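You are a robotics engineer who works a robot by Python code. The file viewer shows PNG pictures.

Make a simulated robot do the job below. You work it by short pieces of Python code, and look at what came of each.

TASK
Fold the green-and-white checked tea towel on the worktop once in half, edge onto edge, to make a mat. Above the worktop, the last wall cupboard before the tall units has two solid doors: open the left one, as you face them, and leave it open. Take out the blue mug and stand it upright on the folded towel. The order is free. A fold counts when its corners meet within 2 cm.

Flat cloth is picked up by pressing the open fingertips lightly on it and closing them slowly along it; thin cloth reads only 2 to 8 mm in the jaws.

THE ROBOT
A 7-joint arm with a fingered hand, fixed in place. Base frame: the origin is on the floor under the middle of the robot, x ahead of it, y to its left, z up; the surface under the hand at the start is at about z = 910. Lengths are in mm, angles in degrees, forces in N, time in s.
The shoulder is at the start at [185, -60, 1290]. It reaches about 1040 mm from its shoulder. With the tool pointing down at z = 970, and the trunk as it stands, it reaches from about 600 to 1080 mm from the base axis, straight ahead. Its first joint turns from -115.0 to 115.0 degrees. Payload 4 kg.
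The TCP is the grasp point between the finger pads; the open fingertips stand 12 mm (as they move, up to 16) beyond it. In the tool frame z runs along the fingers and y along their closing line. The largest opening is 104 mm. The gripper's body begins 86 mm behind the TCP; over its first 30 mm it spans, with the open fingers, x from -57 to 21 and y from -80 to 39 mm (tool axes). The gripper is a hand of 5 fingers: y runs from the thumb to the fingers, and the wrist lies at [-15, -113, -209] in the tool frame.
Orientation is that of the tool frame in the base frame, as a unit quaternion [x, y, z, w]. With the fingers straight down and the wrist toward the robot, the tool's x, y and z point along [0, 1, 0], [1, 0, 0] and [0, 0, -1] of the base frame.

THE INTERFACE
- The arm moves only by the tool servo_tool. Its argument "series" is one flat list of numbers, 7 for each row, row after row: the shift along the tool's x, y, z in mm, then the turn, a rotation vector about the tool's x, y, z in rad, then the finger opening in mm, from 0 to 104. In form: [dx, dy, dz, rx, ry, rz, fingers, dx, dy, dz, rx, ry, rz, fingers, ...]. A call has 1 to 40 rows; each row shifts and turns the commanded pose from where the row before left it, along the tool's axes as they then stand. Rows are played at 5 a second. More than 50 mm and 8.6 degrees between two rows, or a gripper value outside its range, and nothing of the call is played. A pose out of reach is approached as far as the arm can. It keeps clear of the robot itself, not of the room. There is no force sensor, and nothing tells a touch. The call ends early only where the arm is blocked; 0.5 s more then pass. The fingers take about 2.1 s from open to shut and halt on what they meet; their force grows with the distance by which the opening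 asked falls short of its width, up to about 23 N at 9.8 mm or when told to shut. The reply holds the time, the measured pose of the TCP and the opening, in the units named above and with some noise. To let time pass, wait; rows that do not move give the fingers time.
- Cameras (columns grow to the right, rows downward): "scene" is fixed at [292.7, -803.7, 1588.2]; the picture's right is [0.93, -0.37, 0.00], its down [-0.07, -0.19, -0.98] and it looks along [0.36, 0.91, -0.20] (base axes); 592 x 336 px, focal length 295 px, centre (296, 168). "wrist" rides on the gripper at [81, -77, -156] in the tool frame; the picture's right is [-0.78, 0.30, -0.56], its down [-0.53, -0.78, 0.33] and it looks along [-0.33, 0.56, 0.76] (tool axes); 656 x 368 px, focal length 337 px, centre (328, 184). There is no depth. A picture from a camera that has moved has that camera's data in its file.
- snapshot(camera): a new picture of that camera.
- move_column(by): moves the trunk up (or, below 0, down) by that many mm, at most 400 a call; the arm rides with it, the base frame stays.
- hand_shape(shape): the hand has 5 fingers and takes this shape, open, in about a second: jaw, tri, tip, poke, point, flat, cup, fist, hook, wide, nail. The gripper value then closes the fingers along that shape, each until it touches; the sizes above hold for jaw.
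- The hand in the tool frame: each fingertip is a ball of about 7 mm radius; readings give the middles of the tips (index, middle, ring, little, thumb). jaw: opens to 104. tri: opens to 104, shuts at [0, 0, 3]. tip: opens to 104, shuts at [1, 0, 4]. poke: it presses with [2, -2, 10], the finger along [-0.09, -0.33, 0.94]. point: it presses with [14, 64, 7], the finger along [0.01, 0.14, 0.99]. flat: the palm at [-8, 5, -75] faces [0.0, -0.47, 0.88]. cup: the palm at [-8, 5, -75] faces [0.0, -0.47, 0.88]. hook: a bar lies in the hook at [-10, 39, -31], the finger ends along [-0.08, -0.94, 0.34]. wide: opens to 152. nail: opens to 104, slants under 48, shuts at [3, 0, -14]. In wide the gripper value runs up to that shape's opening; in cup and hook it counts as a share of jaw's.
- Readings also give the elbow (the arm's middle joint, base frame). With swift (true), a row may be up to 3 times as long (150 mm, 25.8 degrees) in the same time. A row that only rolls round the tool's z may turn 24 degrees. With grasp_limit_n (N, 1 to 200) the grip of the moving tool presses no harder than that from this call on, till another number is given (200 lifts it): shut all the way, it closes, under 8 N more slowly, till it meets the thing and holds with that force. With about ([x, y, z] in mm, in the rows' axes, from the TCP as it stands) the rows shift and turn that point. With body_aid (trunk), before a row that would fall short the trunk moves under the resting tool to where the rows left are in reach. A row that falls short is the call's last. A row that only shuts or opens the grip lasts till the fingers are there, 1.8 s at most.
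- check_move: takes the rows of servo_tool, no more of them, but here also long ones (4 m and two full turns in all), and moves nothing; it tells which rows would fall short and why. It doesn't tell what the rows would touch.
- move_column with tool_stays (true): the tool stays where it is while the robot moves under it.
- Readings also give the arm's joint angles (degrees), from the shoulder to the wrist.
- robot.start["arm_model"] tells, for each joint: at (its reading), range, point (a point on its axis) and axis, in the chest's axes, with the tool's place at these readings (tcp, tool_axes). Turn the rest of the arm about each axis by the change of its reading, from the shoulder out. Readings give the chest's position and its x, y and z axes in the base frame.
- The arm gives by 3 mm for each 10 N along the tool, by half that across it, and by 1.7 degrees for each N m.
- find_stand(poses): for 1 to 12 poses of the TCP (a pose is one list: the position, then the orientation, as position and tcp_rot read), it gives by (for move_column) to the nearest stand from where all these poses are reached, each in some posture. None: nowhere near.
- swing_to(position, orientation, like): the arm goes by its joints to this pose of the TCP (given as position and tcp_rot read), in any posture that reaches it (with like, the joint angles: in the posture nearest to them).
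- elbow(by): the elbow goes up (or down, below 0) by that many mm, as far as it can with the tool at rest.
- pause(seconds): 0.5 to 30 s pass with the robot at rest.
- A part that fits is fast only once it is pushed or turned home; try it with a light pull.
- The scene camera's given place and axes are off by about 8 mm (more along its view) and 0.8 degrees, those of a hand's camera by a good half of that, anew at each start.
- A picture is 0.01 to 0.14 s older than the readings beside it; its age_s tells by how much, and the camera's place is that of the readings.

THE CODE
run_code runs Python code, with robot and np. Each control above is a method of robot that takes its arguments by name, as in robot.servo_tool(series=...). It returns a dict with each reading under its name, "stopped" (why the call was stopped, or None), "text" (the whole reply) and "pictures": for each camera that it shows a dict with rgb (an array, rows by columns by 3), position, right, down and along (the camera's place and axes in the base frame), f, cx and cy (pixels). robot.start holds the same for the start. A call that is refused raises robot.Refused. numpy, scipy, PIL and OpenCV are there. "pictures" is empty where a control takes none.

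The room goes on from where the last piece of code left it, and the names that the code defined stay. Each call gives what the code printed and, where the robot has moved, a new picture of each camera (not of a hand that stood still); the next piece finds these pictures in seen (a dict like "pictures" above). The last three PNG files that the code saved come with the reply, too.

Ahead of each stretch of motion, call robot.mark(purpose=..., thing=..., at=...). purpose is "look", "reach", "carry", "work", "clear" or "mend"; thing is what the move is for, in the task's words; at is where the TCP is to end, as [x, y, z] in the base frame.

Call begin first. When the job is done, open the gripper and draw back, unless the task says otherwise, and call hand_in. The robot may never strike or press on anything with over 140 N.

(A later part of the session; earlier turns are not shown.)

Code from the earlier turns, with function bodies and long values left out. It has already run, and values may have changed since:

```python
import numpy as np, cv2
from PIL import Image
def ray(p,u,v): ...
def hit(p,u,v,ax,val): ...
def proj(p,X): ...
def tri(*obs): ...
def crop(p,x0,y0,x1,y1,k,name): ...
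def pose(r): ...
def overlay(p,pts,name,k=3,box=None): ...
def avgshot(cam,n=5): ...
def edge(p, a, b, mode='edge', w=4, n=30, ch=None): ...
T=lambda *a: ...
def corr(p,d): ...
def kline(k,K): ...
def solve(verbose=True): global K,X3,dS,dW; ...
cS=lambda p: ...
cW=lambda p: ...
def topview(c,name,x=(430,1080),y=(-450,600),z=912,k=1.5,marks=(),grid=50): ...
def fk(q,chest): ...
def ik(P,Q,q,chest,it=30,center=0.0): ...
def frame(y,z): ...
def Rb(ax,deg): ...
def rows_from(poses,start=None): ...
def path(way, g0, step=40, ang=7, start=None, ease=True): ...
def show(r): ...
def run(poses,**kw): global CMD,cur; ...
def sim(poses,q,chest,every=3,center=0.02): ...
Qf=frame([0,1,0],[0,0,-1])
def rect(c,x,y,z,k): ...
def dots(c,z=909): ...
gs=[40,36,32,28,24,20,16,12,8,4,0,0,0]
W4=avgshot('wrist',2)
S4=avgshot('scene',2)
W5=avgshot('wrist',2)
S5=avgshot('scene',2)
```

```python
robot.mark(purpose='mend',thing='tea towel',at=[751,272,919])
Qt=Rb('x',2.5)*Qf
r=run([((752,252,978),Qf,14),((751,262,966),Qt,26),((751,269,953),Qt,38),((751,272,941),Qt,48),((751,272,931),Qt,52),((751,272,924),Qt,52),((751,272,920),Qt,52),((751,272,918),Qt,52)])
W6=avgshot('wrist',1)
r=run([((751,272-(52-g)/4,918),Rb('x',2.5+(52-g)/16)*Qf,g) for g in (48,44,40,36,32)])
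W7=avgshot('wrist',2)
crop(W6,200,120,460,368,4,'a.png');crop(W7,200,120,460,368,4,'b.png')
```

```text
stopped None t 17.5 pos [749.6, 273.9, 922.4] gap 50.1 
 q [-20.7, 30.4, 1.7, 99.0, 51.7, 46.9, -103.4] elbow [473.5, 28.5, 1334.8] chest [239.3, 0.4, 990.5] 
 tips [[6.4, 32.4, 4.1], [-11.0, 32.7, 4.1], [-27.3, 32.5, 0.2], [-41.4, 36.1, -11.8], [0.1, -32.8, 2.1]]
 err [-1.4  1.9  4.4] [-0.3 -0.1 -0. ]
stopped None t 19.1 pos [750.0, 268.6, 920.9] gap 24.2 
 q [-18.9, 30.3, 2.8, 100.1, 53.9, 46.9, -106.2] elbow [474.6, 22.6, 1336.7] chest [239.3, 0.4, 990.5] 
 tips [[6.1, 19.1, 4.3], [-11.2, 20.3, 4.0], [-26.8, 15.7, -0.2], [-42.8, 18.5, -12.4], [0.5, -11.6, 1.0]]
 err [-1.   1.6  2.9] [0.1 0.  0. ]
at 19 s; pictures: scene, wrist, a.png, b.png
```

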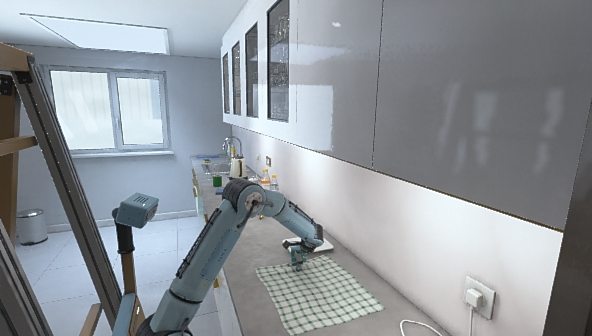

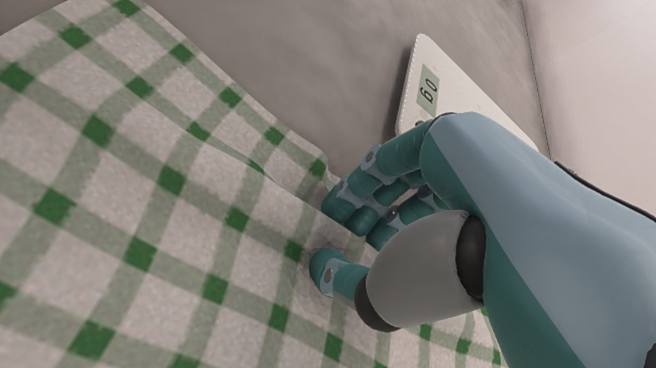

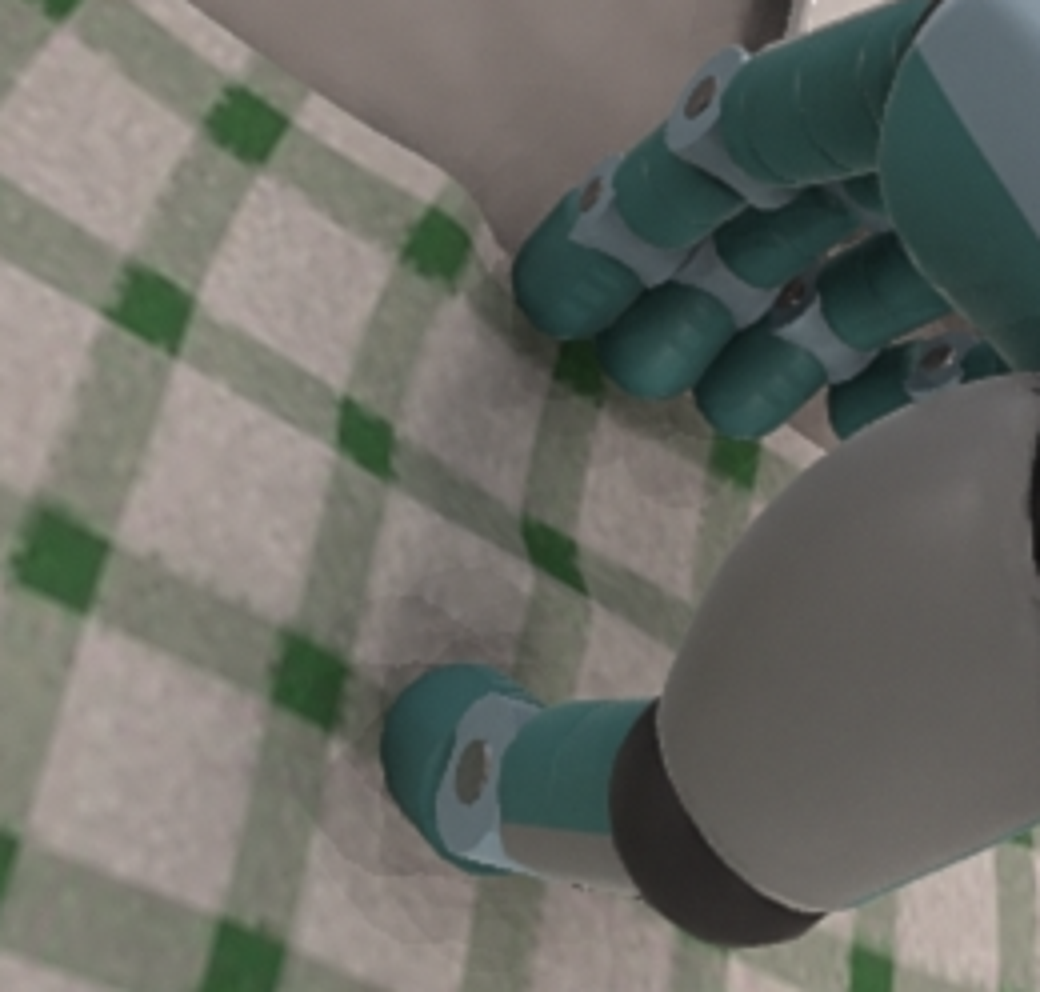

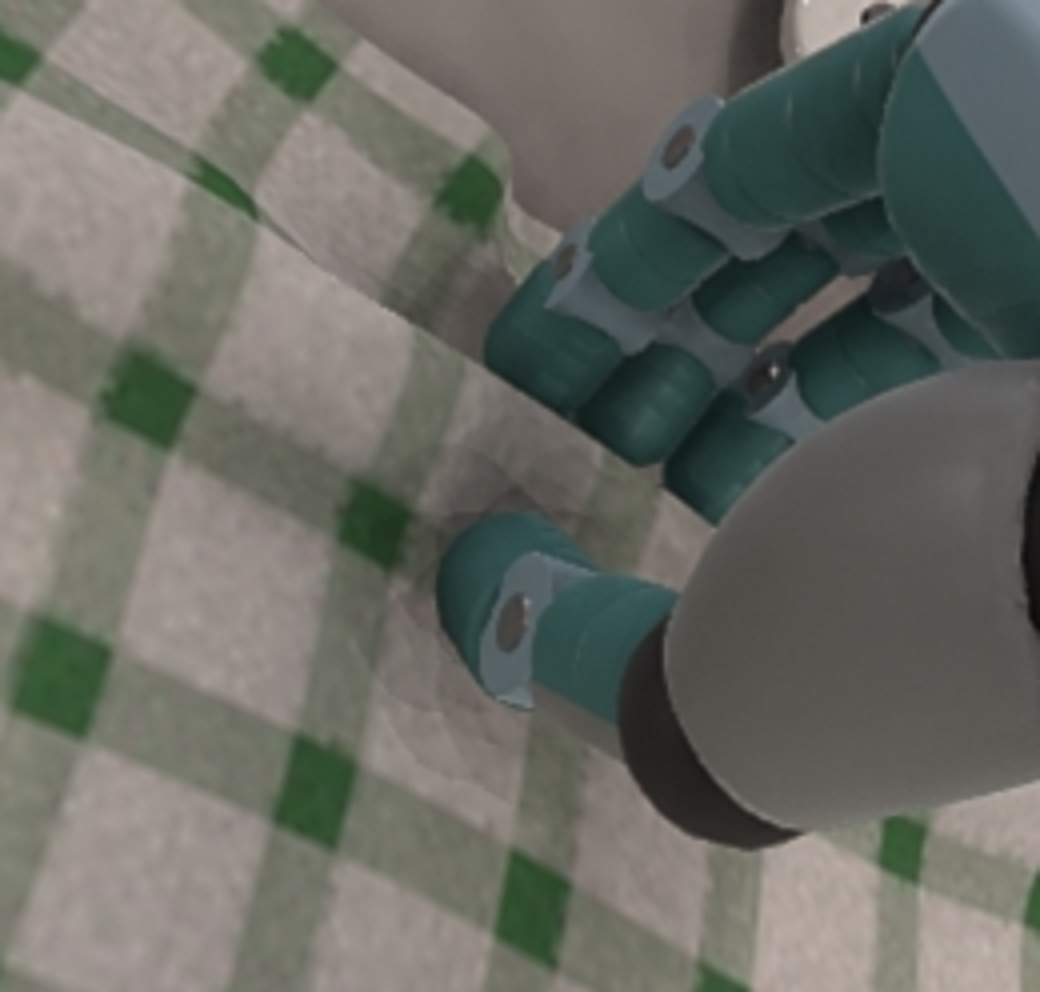

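```python
r=run([((751,267-(32-max(g,4))/4,918),Rb('x',min(9,3.75+(32-g)/4))*Qf,g) for g in (28,24,20,16,12,8,4,0,0)])
W8=avgshot('wrist',2);S8=avgshot('scene',2)
crop(W8,200,120,460,368,4,'a.png');crop(S8,240,200,400,336,7,'b.png')
```

```text
stopped None t 21.7 pos [752.1, 260.6, 919.3] gap 6.7 
 q [-14.2, 30.6, 5.7, 102.2, 60.1, 47.9, -113.8] elbow [480.1, 5.8, 1334.9] chest [239.4, 0.3, 990.5] 
 tips [[7.6, 12.0, 4.5], [-10.6, 7.8, 2.0], [-26.7, 6.7, 0.2], [-43.3, 9.1, -11.9], [1.7, -0.7, -0.6]]
 err [1.1 0.6 1.3] [ 0.2 -0.2 -0.2]
at 22 s; pictures: scene, wrist, a.png, b.png
```

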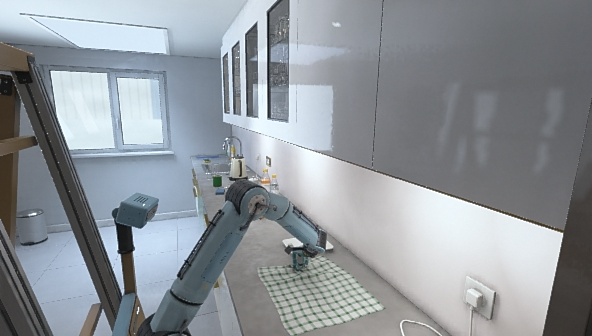

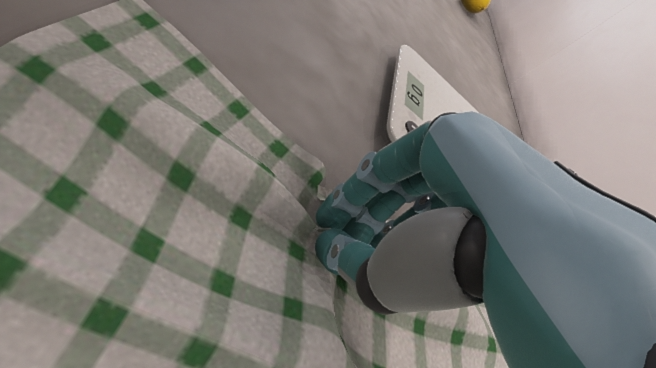

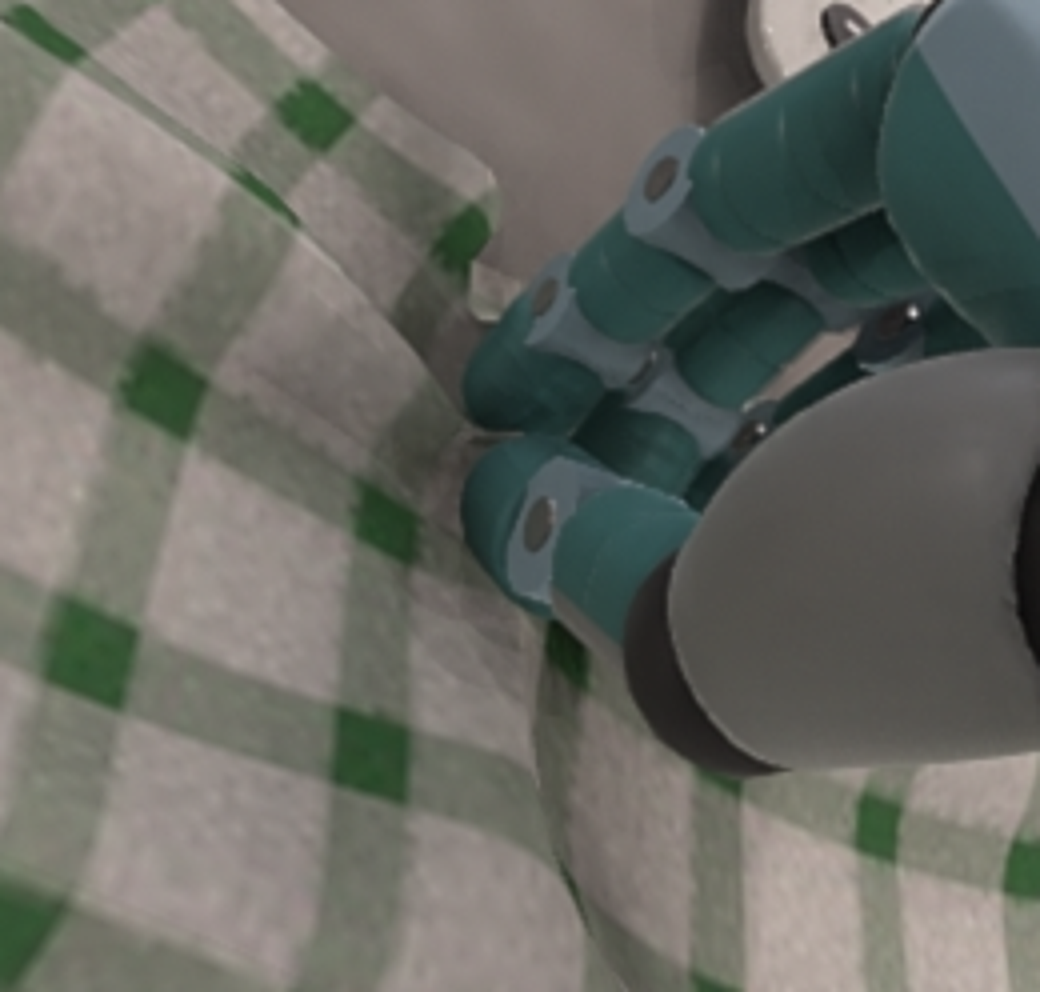

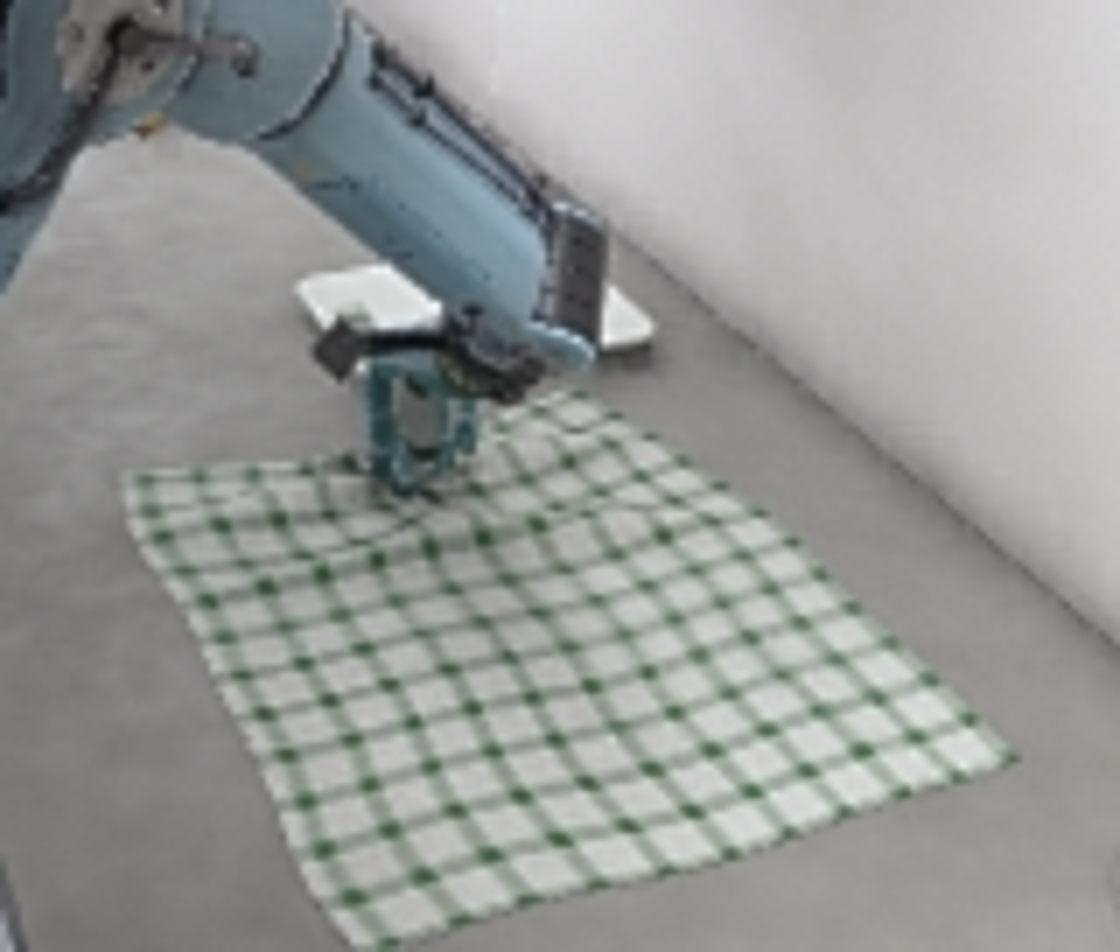

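```python
robot.mark(purpose='work',thing='tea towel',at=[753,235,1010])
Qg=Rb('x',9)*Qf
r=run([((751,260,924),Qg,0),((751,260,936),Qg,0),((751,259,952),Qg,0),((751.5,255,970),Qg,0),((752,249,987),Qg,0),((752.5,241,1001),Qg,0),((753,235,1010),Qg,0)])
W9=avgshot('wrist',2);S9=avgshot('scene',3)
Image.fromarray(W9['rgb']).resize((656*2,368*2),Image.BICUBIC).save('a.png');crop(S9,240,200,400,336,7,'b.png')
topview(cS(S9),'c.png',x=(550,1000),y=(-150,400),z=911,k=2.5)
```

```text
stopped None t 24.1 pos [752.0, 234.8, 1010.9] gap 6.0 
 q [-14.3, 23.4, 2.2, 98.2, 53.9, 57.0, -104.0] elbow [436.3, -9.9, 1364.0] chest [239.5, 0.3, 990.2] 
 tips [[6.5, 13.0, 4.3], [-10.9, 7.4, 2.1], [-28.0, 5.3, -0.4], [-43.0, 7.7, -12.1], [1.7, -0.7, -0.6]]
 err [-1.  -0.2  0.9] [-0.2 -0.1 -0.1]
at 24 s; pictures: scene, wrist, a.png, b.png, c.png
```

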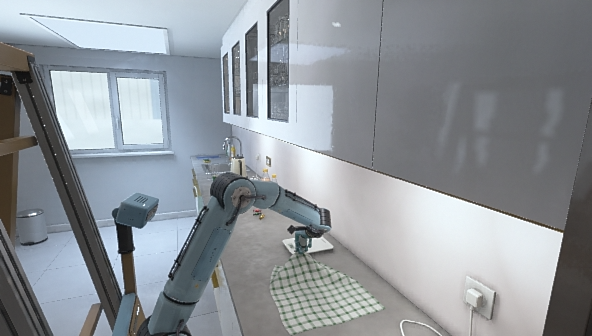

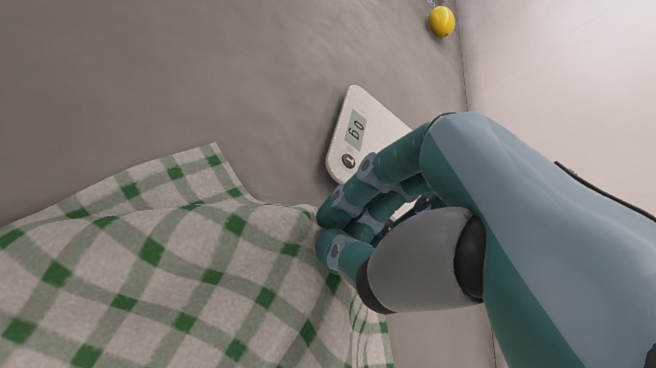

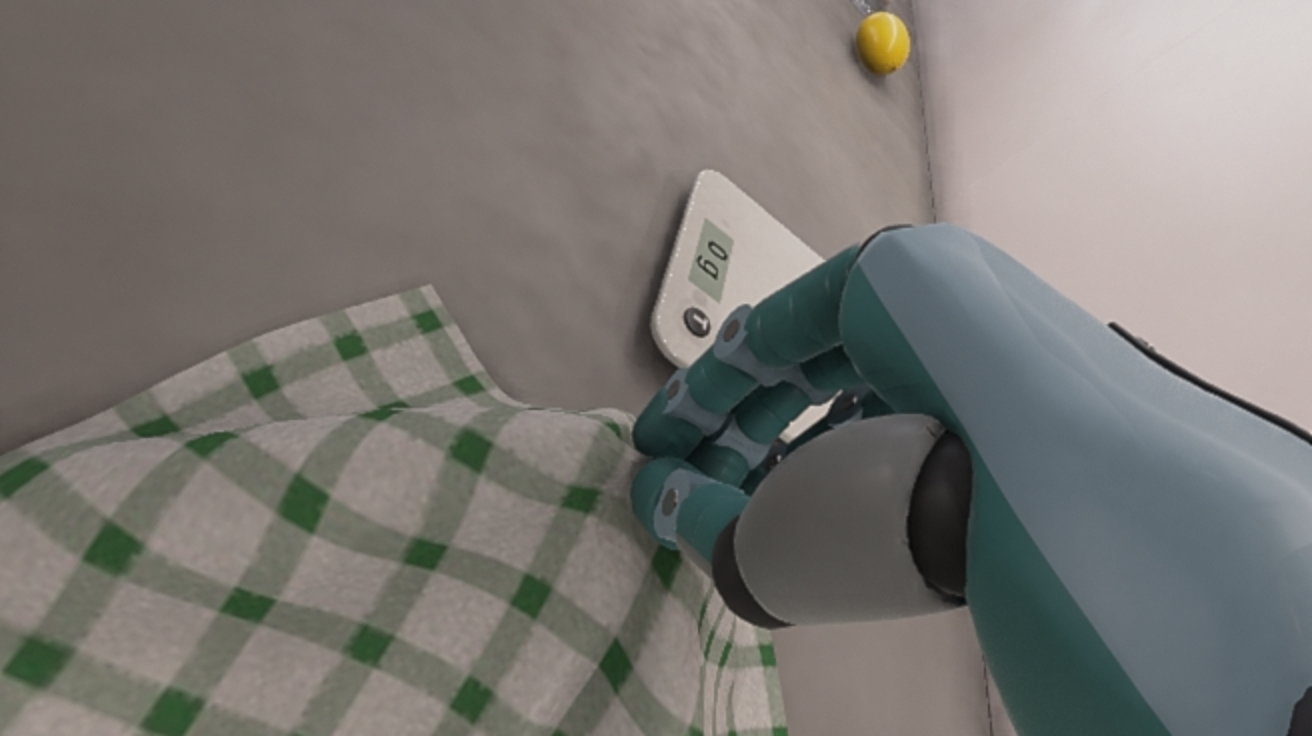

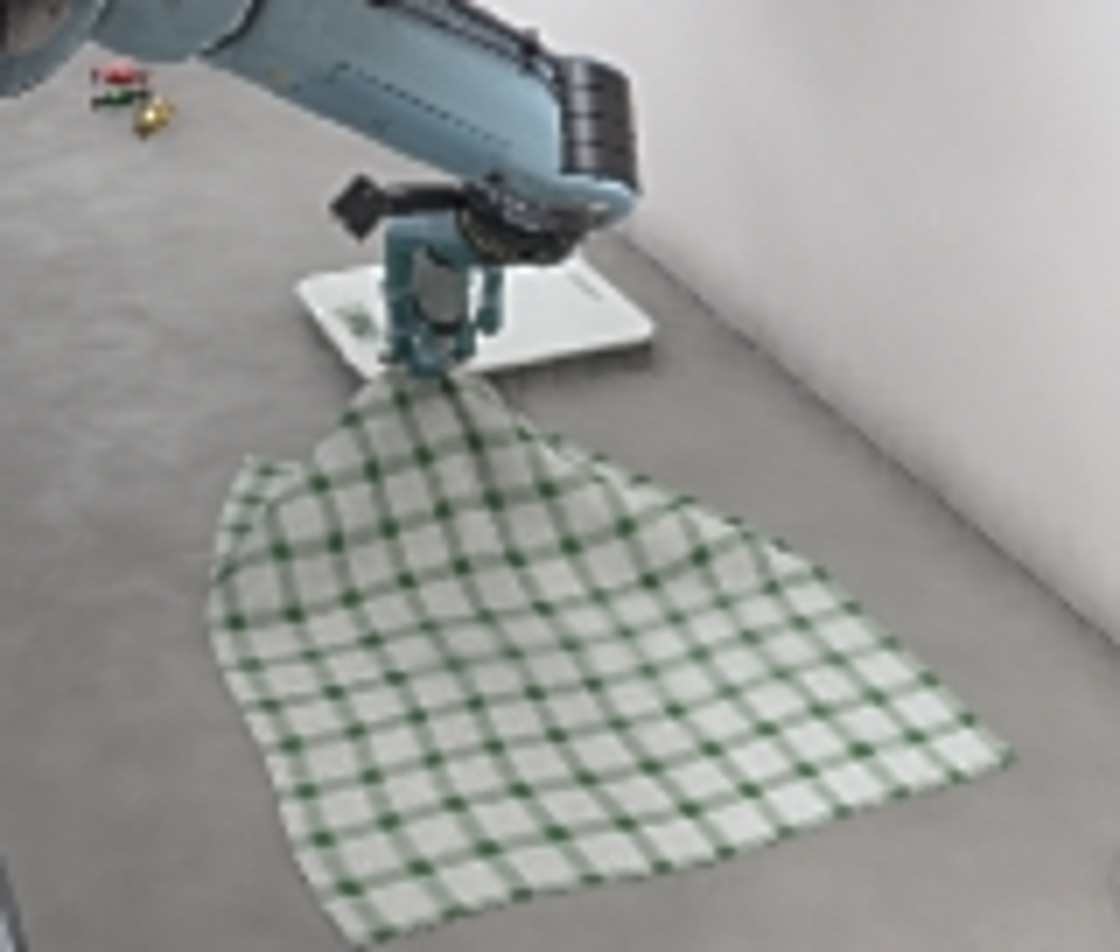

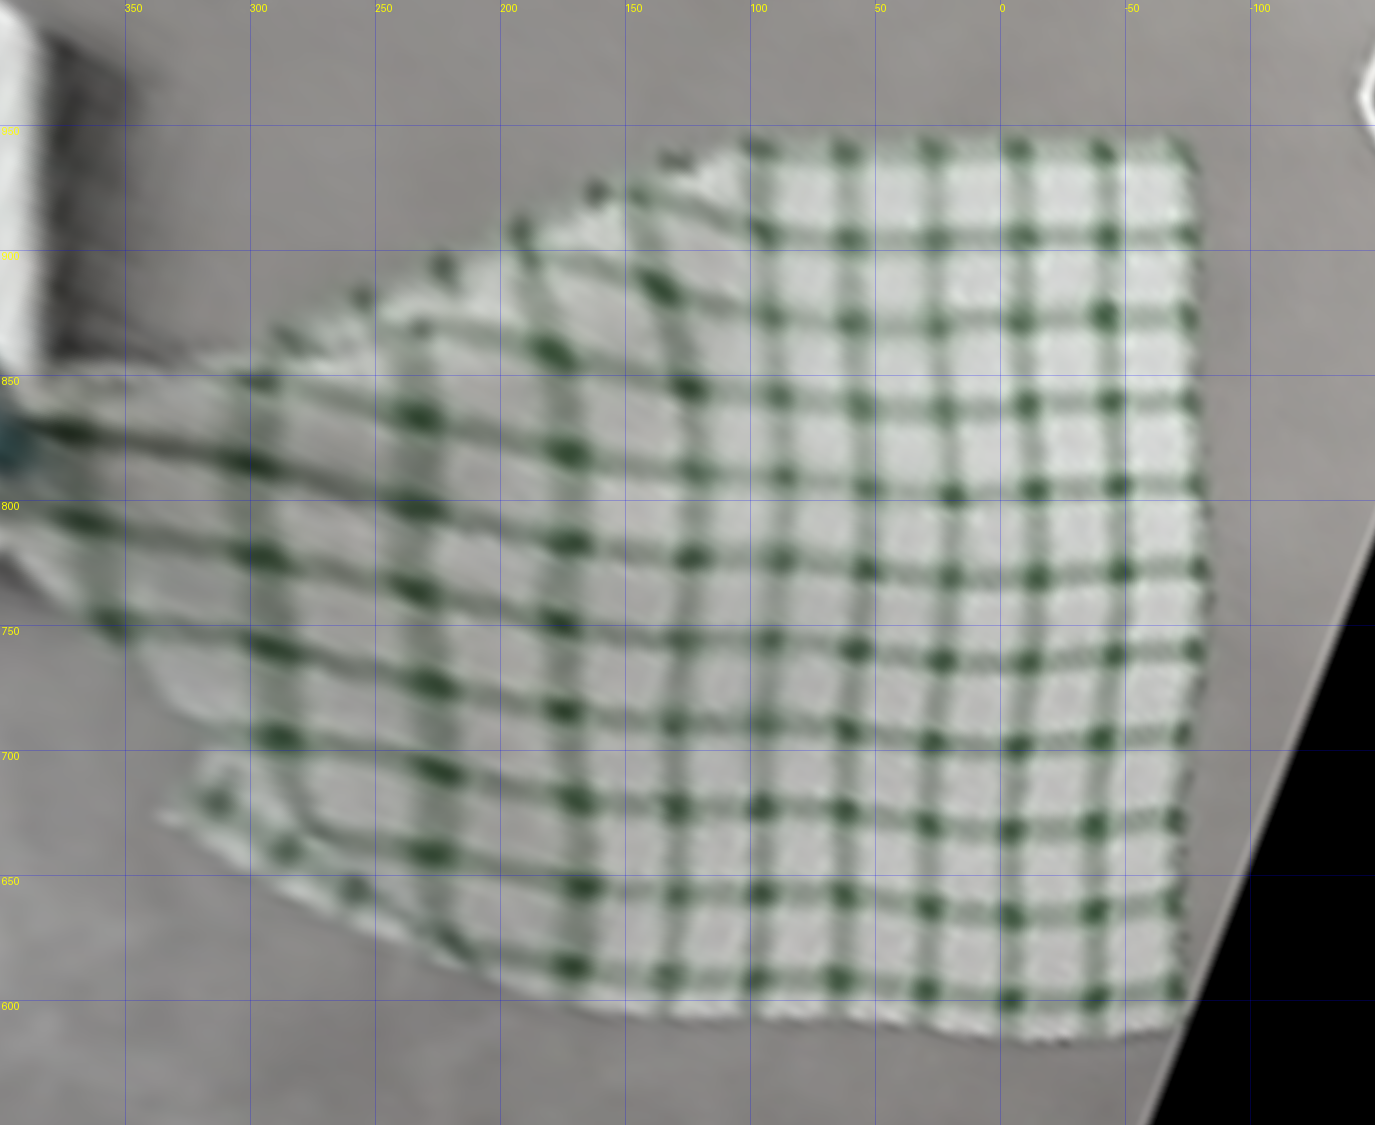

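```python
robot.mark(purpose='work',thing='tea towel',at=[762,35,1020])
def arc(a,rad=142,yc=131): 
    return (753+12*(a-42)/138,yc+rad*np.cos(np.radians(a)),919+rad*np.sin(np.radians(a)))
pp=[(arc(a),Rb('x',9+(a-42)/138*26)*Qf,0) for a in (48,58,70,82,94,106,117,127,134)]
print([np.round(p[0]) for p in pp])
r=run(pp)
W10=avgshot('wrist',2);S10=avgshot('scene',3)
Image.fromarray(W10['rgb']).resize((656*2,368*2),Image.BICUBIC).save('a.png');crop(S10,240,200,400,336,7,'b.png')
```

```text
[array([ 754.,  226., 1025.]), array([ 754.,  206., 1039.]), array([ 755.,  180., 1052.]), array([ 756.,  151., 1060.]), array([ 758.,  121., 1061.]), array([ 759.,   92., 1055.]), array([ 760.,   67., 1046.]), array([ 760.,   46., 1032.]), array([ 761.,   32., 1021.])]
stopped None t 27.1 pos [759.5, 32.1, 1022.3] gap 6.0 
 q [9.0, 25.7, -2.3, 101.4, 63.0, 82.9, -128.1] elbow [459.9, -95.4, 1353.5] chest [239.6, -0.1, 990.0] 
 tips [[6.5, 13.0, 4.3], [-10.9, 7.4, 2.1], [-28.0, 5.3, -0.4], [-43.0, 7.7, -12.1], [1.7, -0.7, -0.6]]
 err [-1.5 -0.3  1.2] [0.  0.1 0. ]
at 27 s; pictures: scene, wrist, a.png, b.png
```

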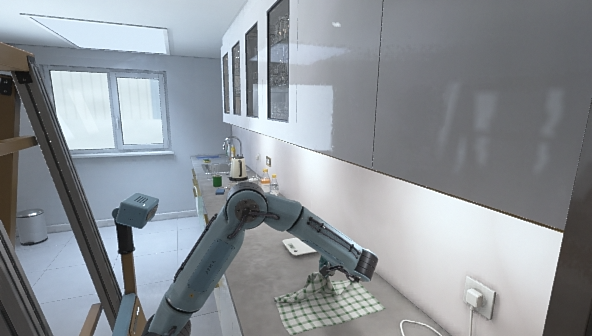

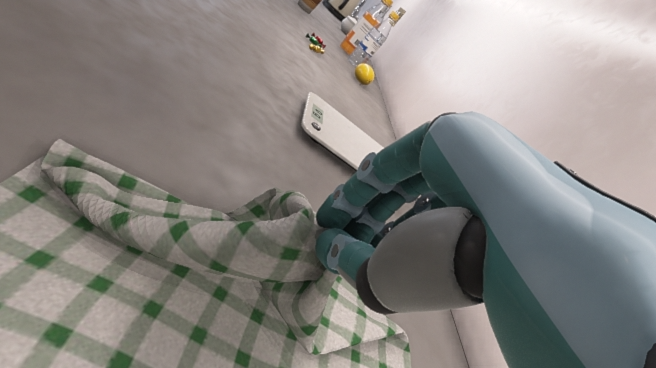

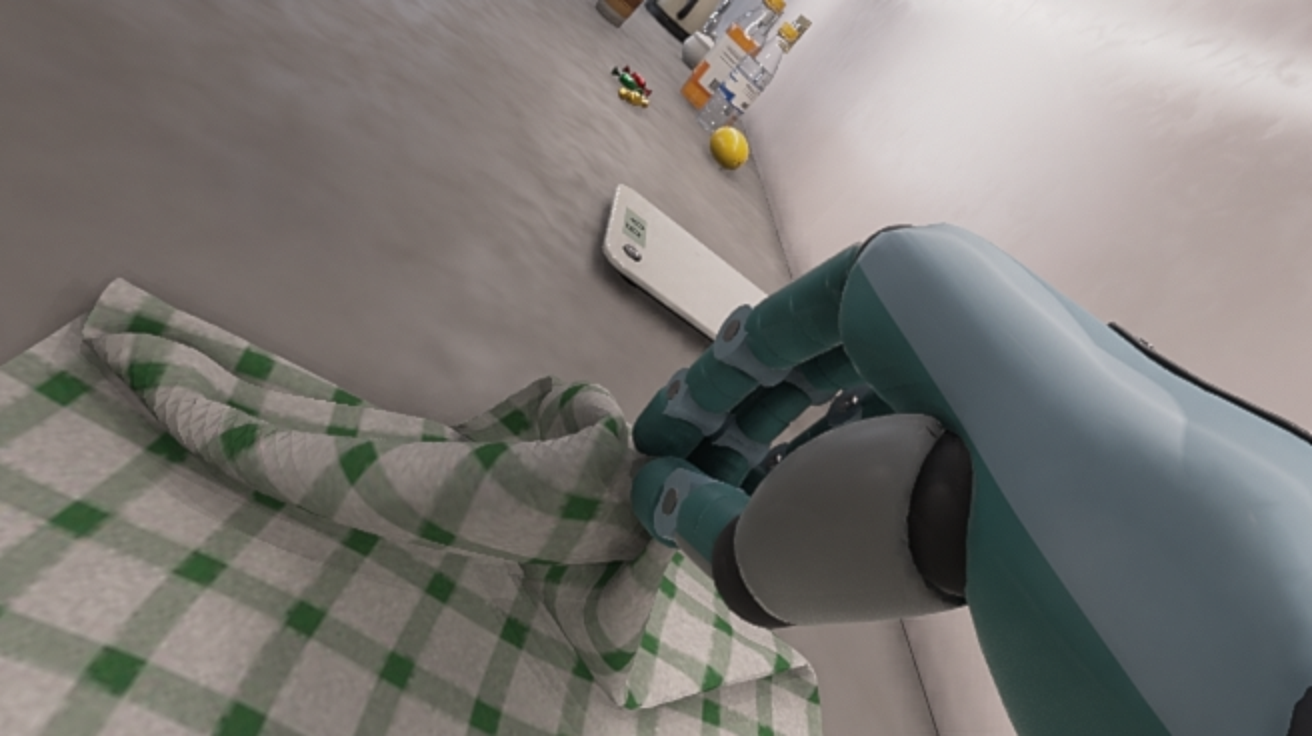

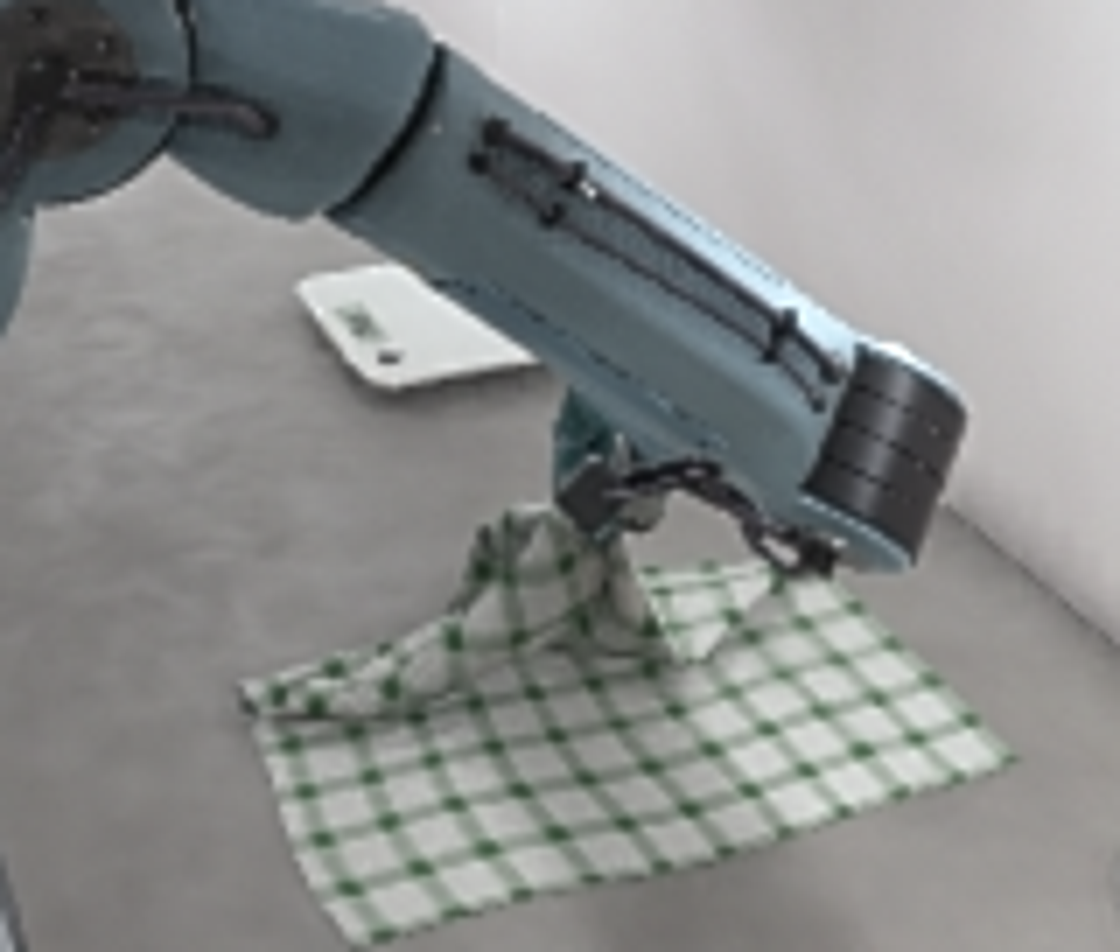

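```python
crop(W10,230,170,430,368,6,'a.png');crop(S10,265,260,375,320,12,'b.png')
topview(cW(W10),'c.png',x=(550,1000),y=(-100,300),z=915,k=2.5)
print(tri((cW(W10),315,353),(cS(S10),240+697/7,200+660/7)),tri((cW(W10),405,333),(cS(S10),240+800/7,200+572/7)),hit(cW(W10),60,139,2,925),hit(cW(W10),275,189,2,925))
```

```text
(array([821.8,  36. , 922.6]), [2.2, 2.2]) (array([924.9,  93.4, 921.7]), [3.6, 3.6]) [595.2  98.4 925. ] [753.2 185.4 925. ]
at 27 s; pictures: a.png, b.png, c.png
```

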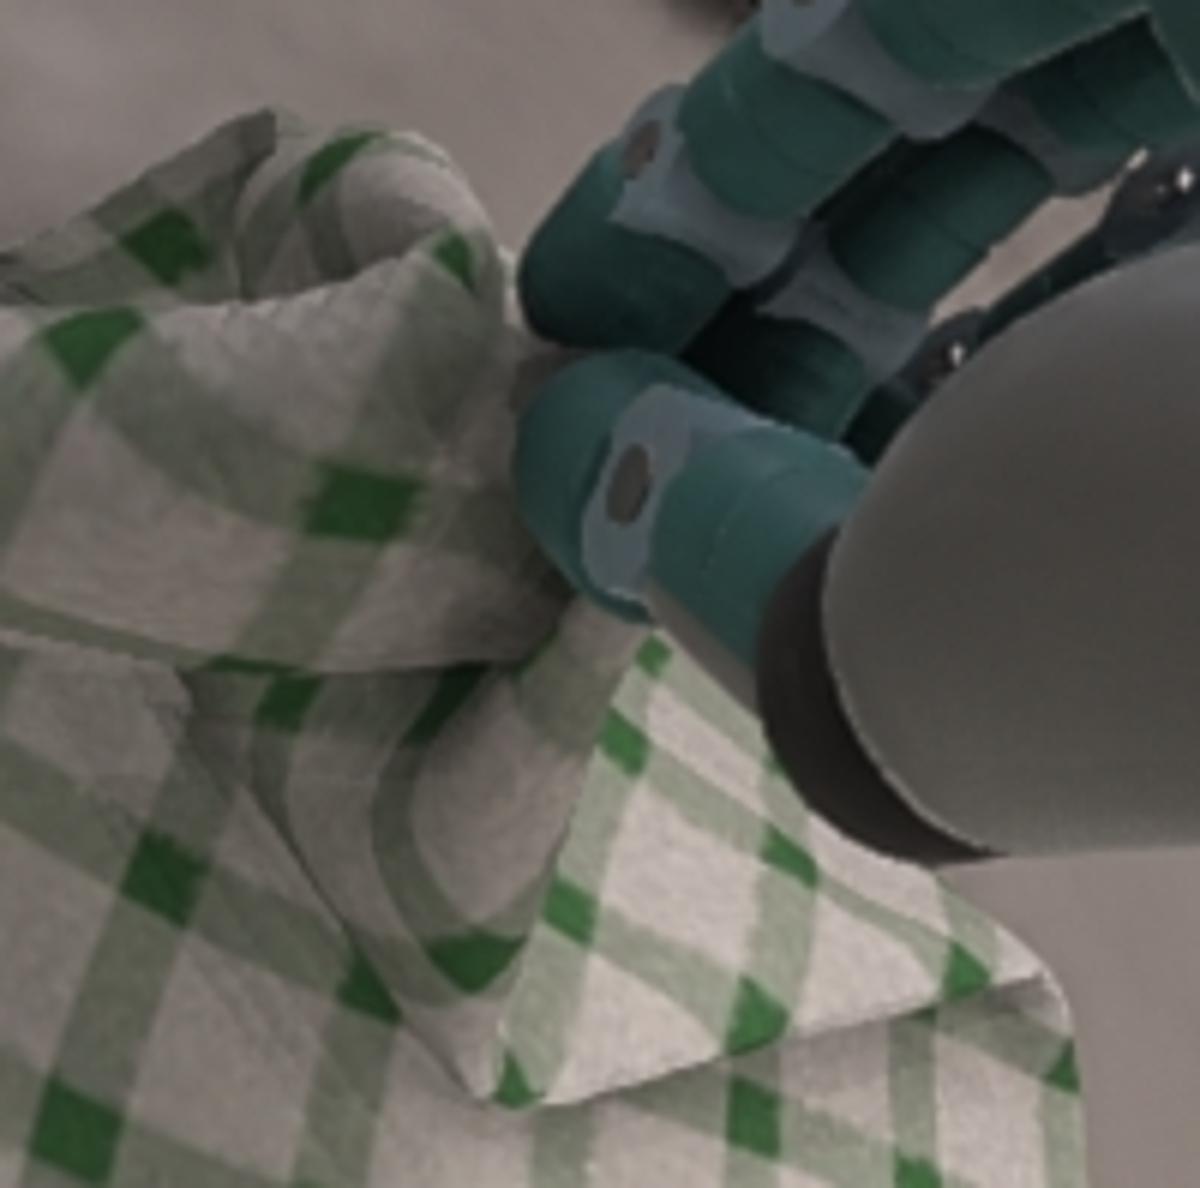

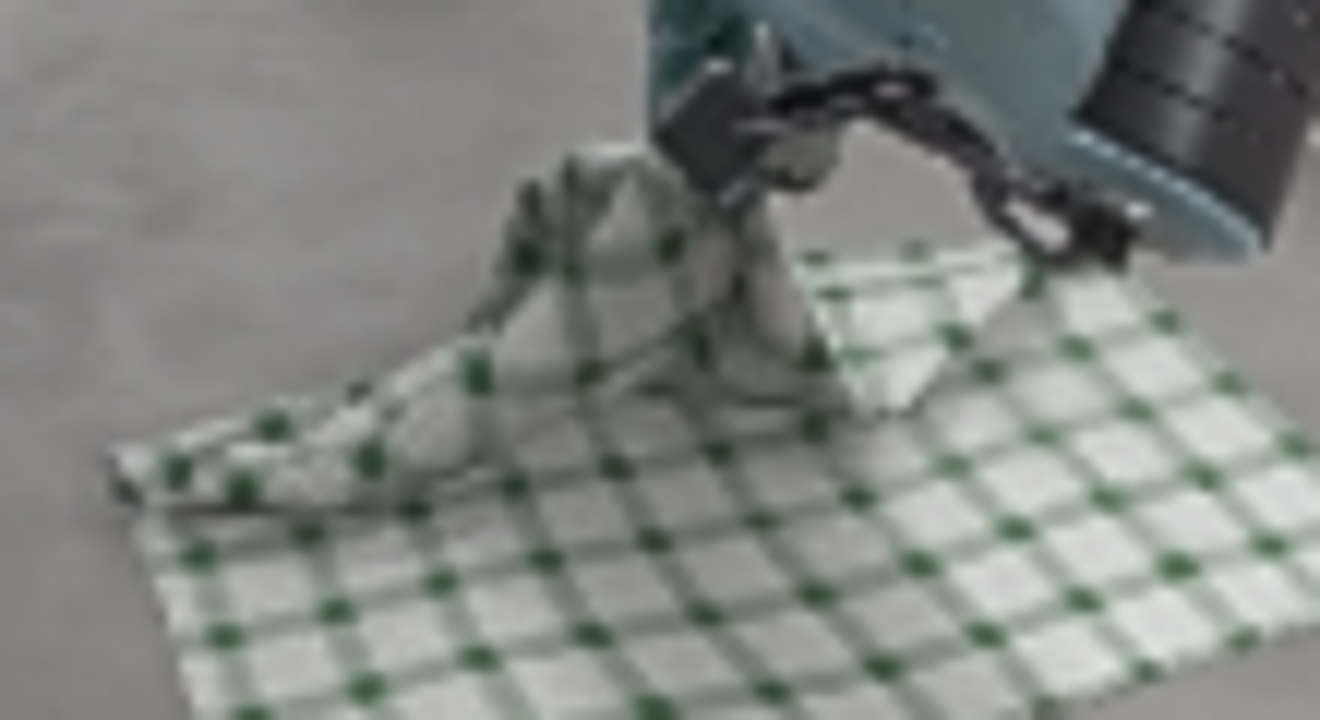

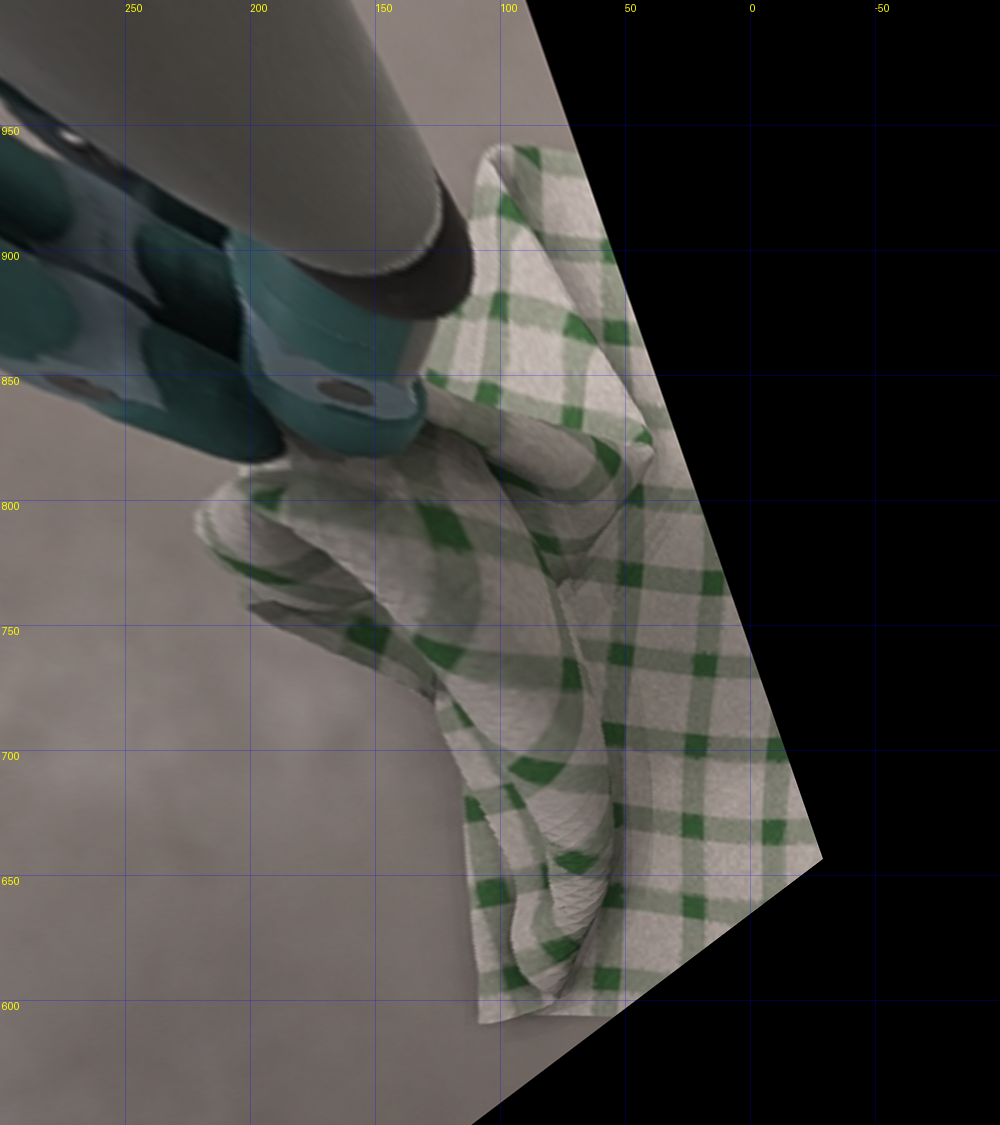

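```python
robot.mark(purpose='mend',thing='tea towel',at=[757,222,1012])
pp=path([((760,90,1045),Rb('x',25)*Qf,0),((759,160,1048),Rb('x',18)*Qf,0),((757,222,1012),Rb('x',12)*Qf,0)],0,step=30)
r=run(pp)
W11=avgshot('wrist',2);S11=avgshot('scene',3)
Image.fromarray(W11['rgb']).resize((656*2,368*2),Image.BICUBIC).save('a.png');crop(S11,240,200,400,336,7,'b.png')
```

```text
stopped None t 29.2 pos [756.4, 223.3, 1011.0] gap 6.0 
 q [-12.1, 23.7, 2.0, 98.9, 57.3, 59.1, -108.1] elbow [442.1, -17.2, 1361.4] chest [239.5, 0.2, 990.2] 
 tips [[6.5, 13.0, 4.3], [-10.9, 7.4, 2.1], [-28.0, 5.3, -0.4], [-43.0, 7.7, -12.1], [1.7, -0.7, -0.6]]
 err [-0.6  1.3 -1. ] [-0.1  0.2  0. ]
at 29 s; pictures: scene, wrist, a.png, b.png
```

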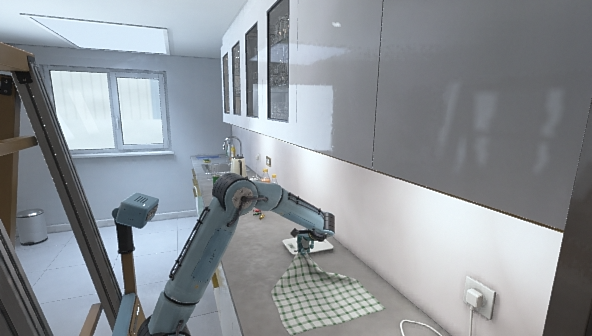

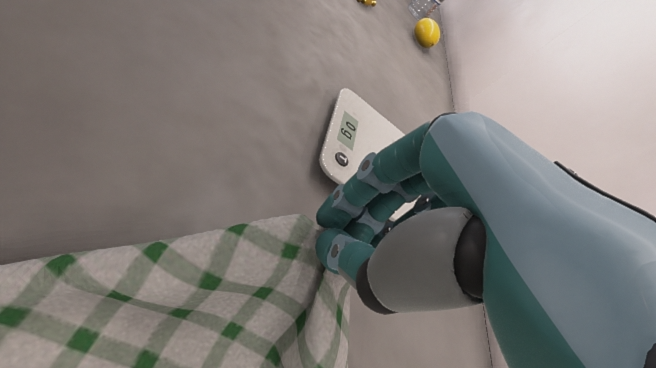

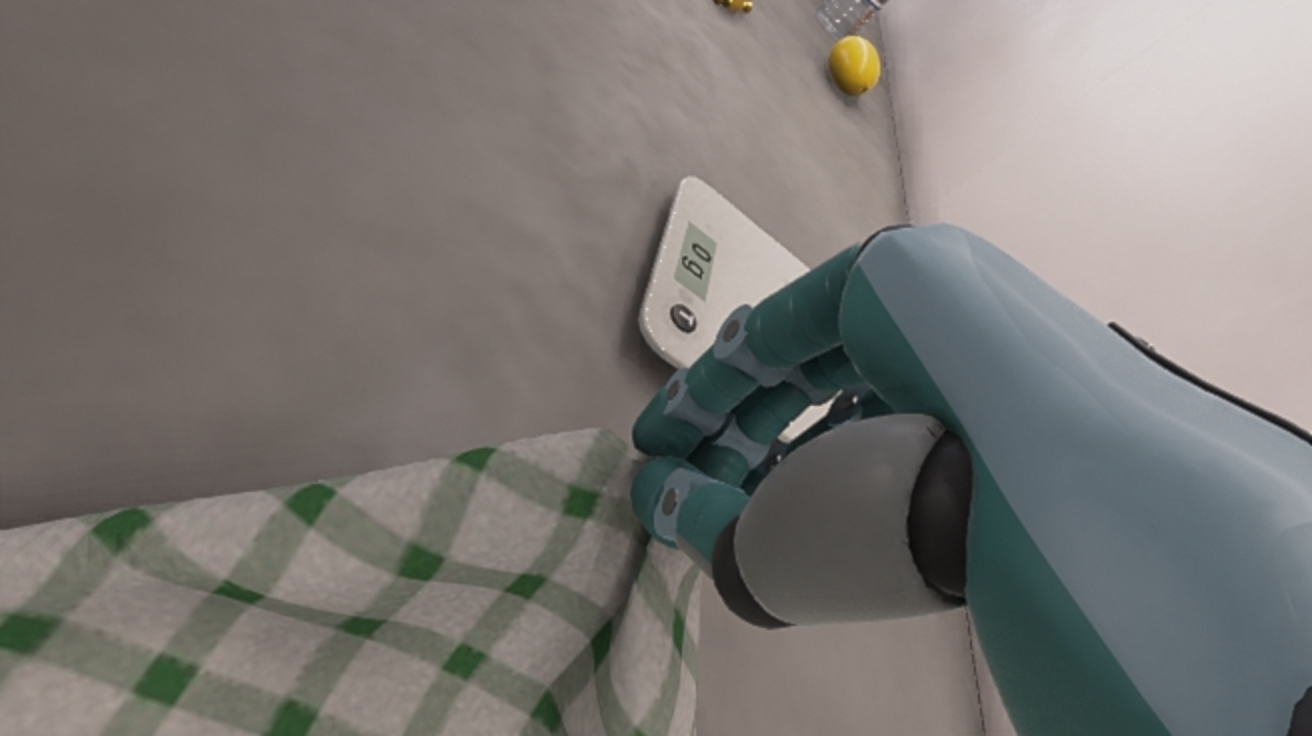

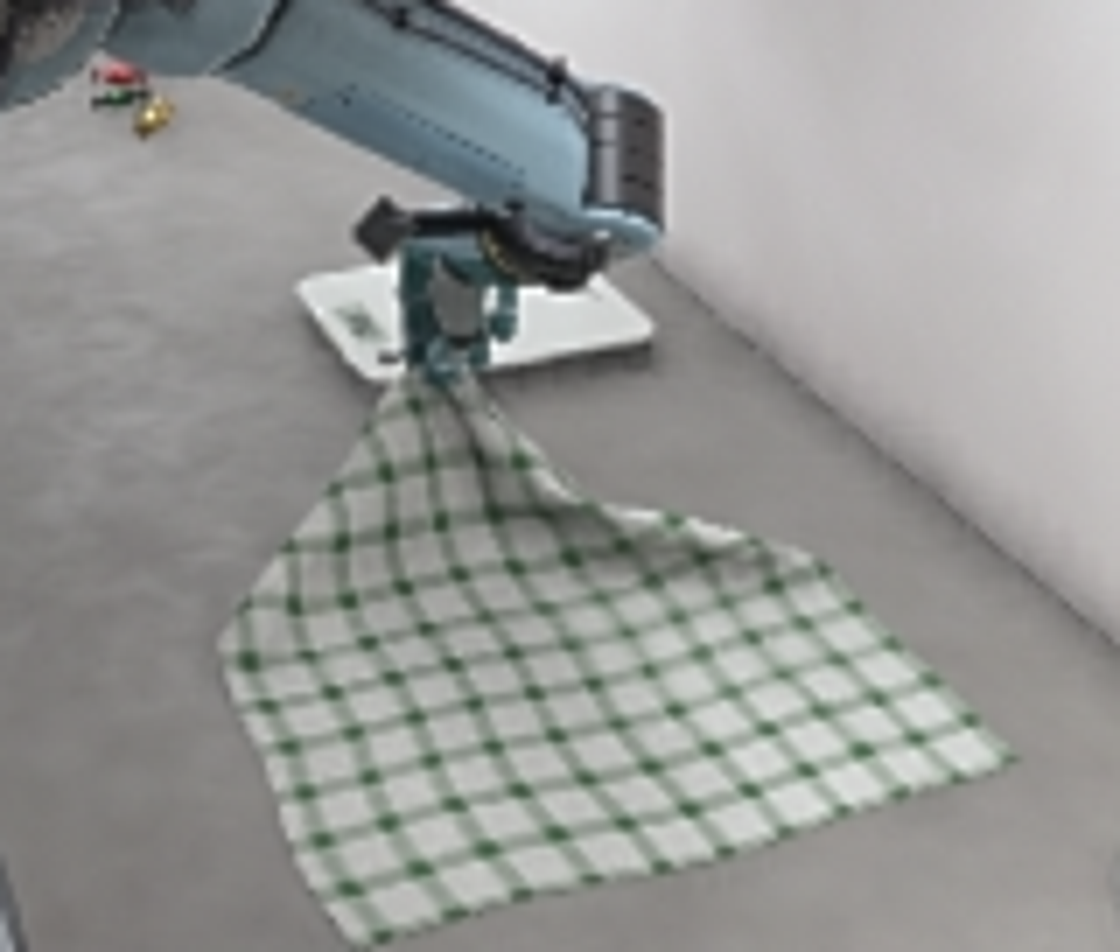

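```python
robot.mark(purpose='work',thing='tea towel',at=[763,50,965])
pp=path([((757,218,990),Rb('x',12)*Qf,0),((758,190,980),Rb('x',15)*Qf,0),((760,120,980),Rb('x',22)*Qf,0),((763,50,965),Rb('x',28)*Qf,0)],0,step=22)
r=run(pp)
W12=avgshot('wrist',2);S12=avgshot('scene',3)
Image.fromarray(W12['rgb']).resize((656*2,368*2),Image.BICUBIC).save('a.png');crop(S12,240,200,400,336,7,'b.png')
topview(cW(W12),'c.png',x=(550,1000),y=(-100,300),z=915,k=2.5)
```

```text
stopped None t 31.6 pos [762.2, 51.1, 964.2] gap 6.0 
 q [9.5, 30.5, 0.5, 104.5, 65.5, 78.5, -134.4] elbow [488.2, -99.9, 1331.2] chest [240.7, 0.2, 989.1] 
 tips [[6.5, 13.0, 4.3], [-10.9, 7.4, 2.1], [-28.0, 5.3, -0.4], [-43.0, 7.7, -12.1], [1.7, -0.7, -0.6]]
 err [-0.8  1.1 -0.8] [-0.1  0.2  0.3]
at 32 s; pictures: scene, wrist, a.png, b.png, c.png
```

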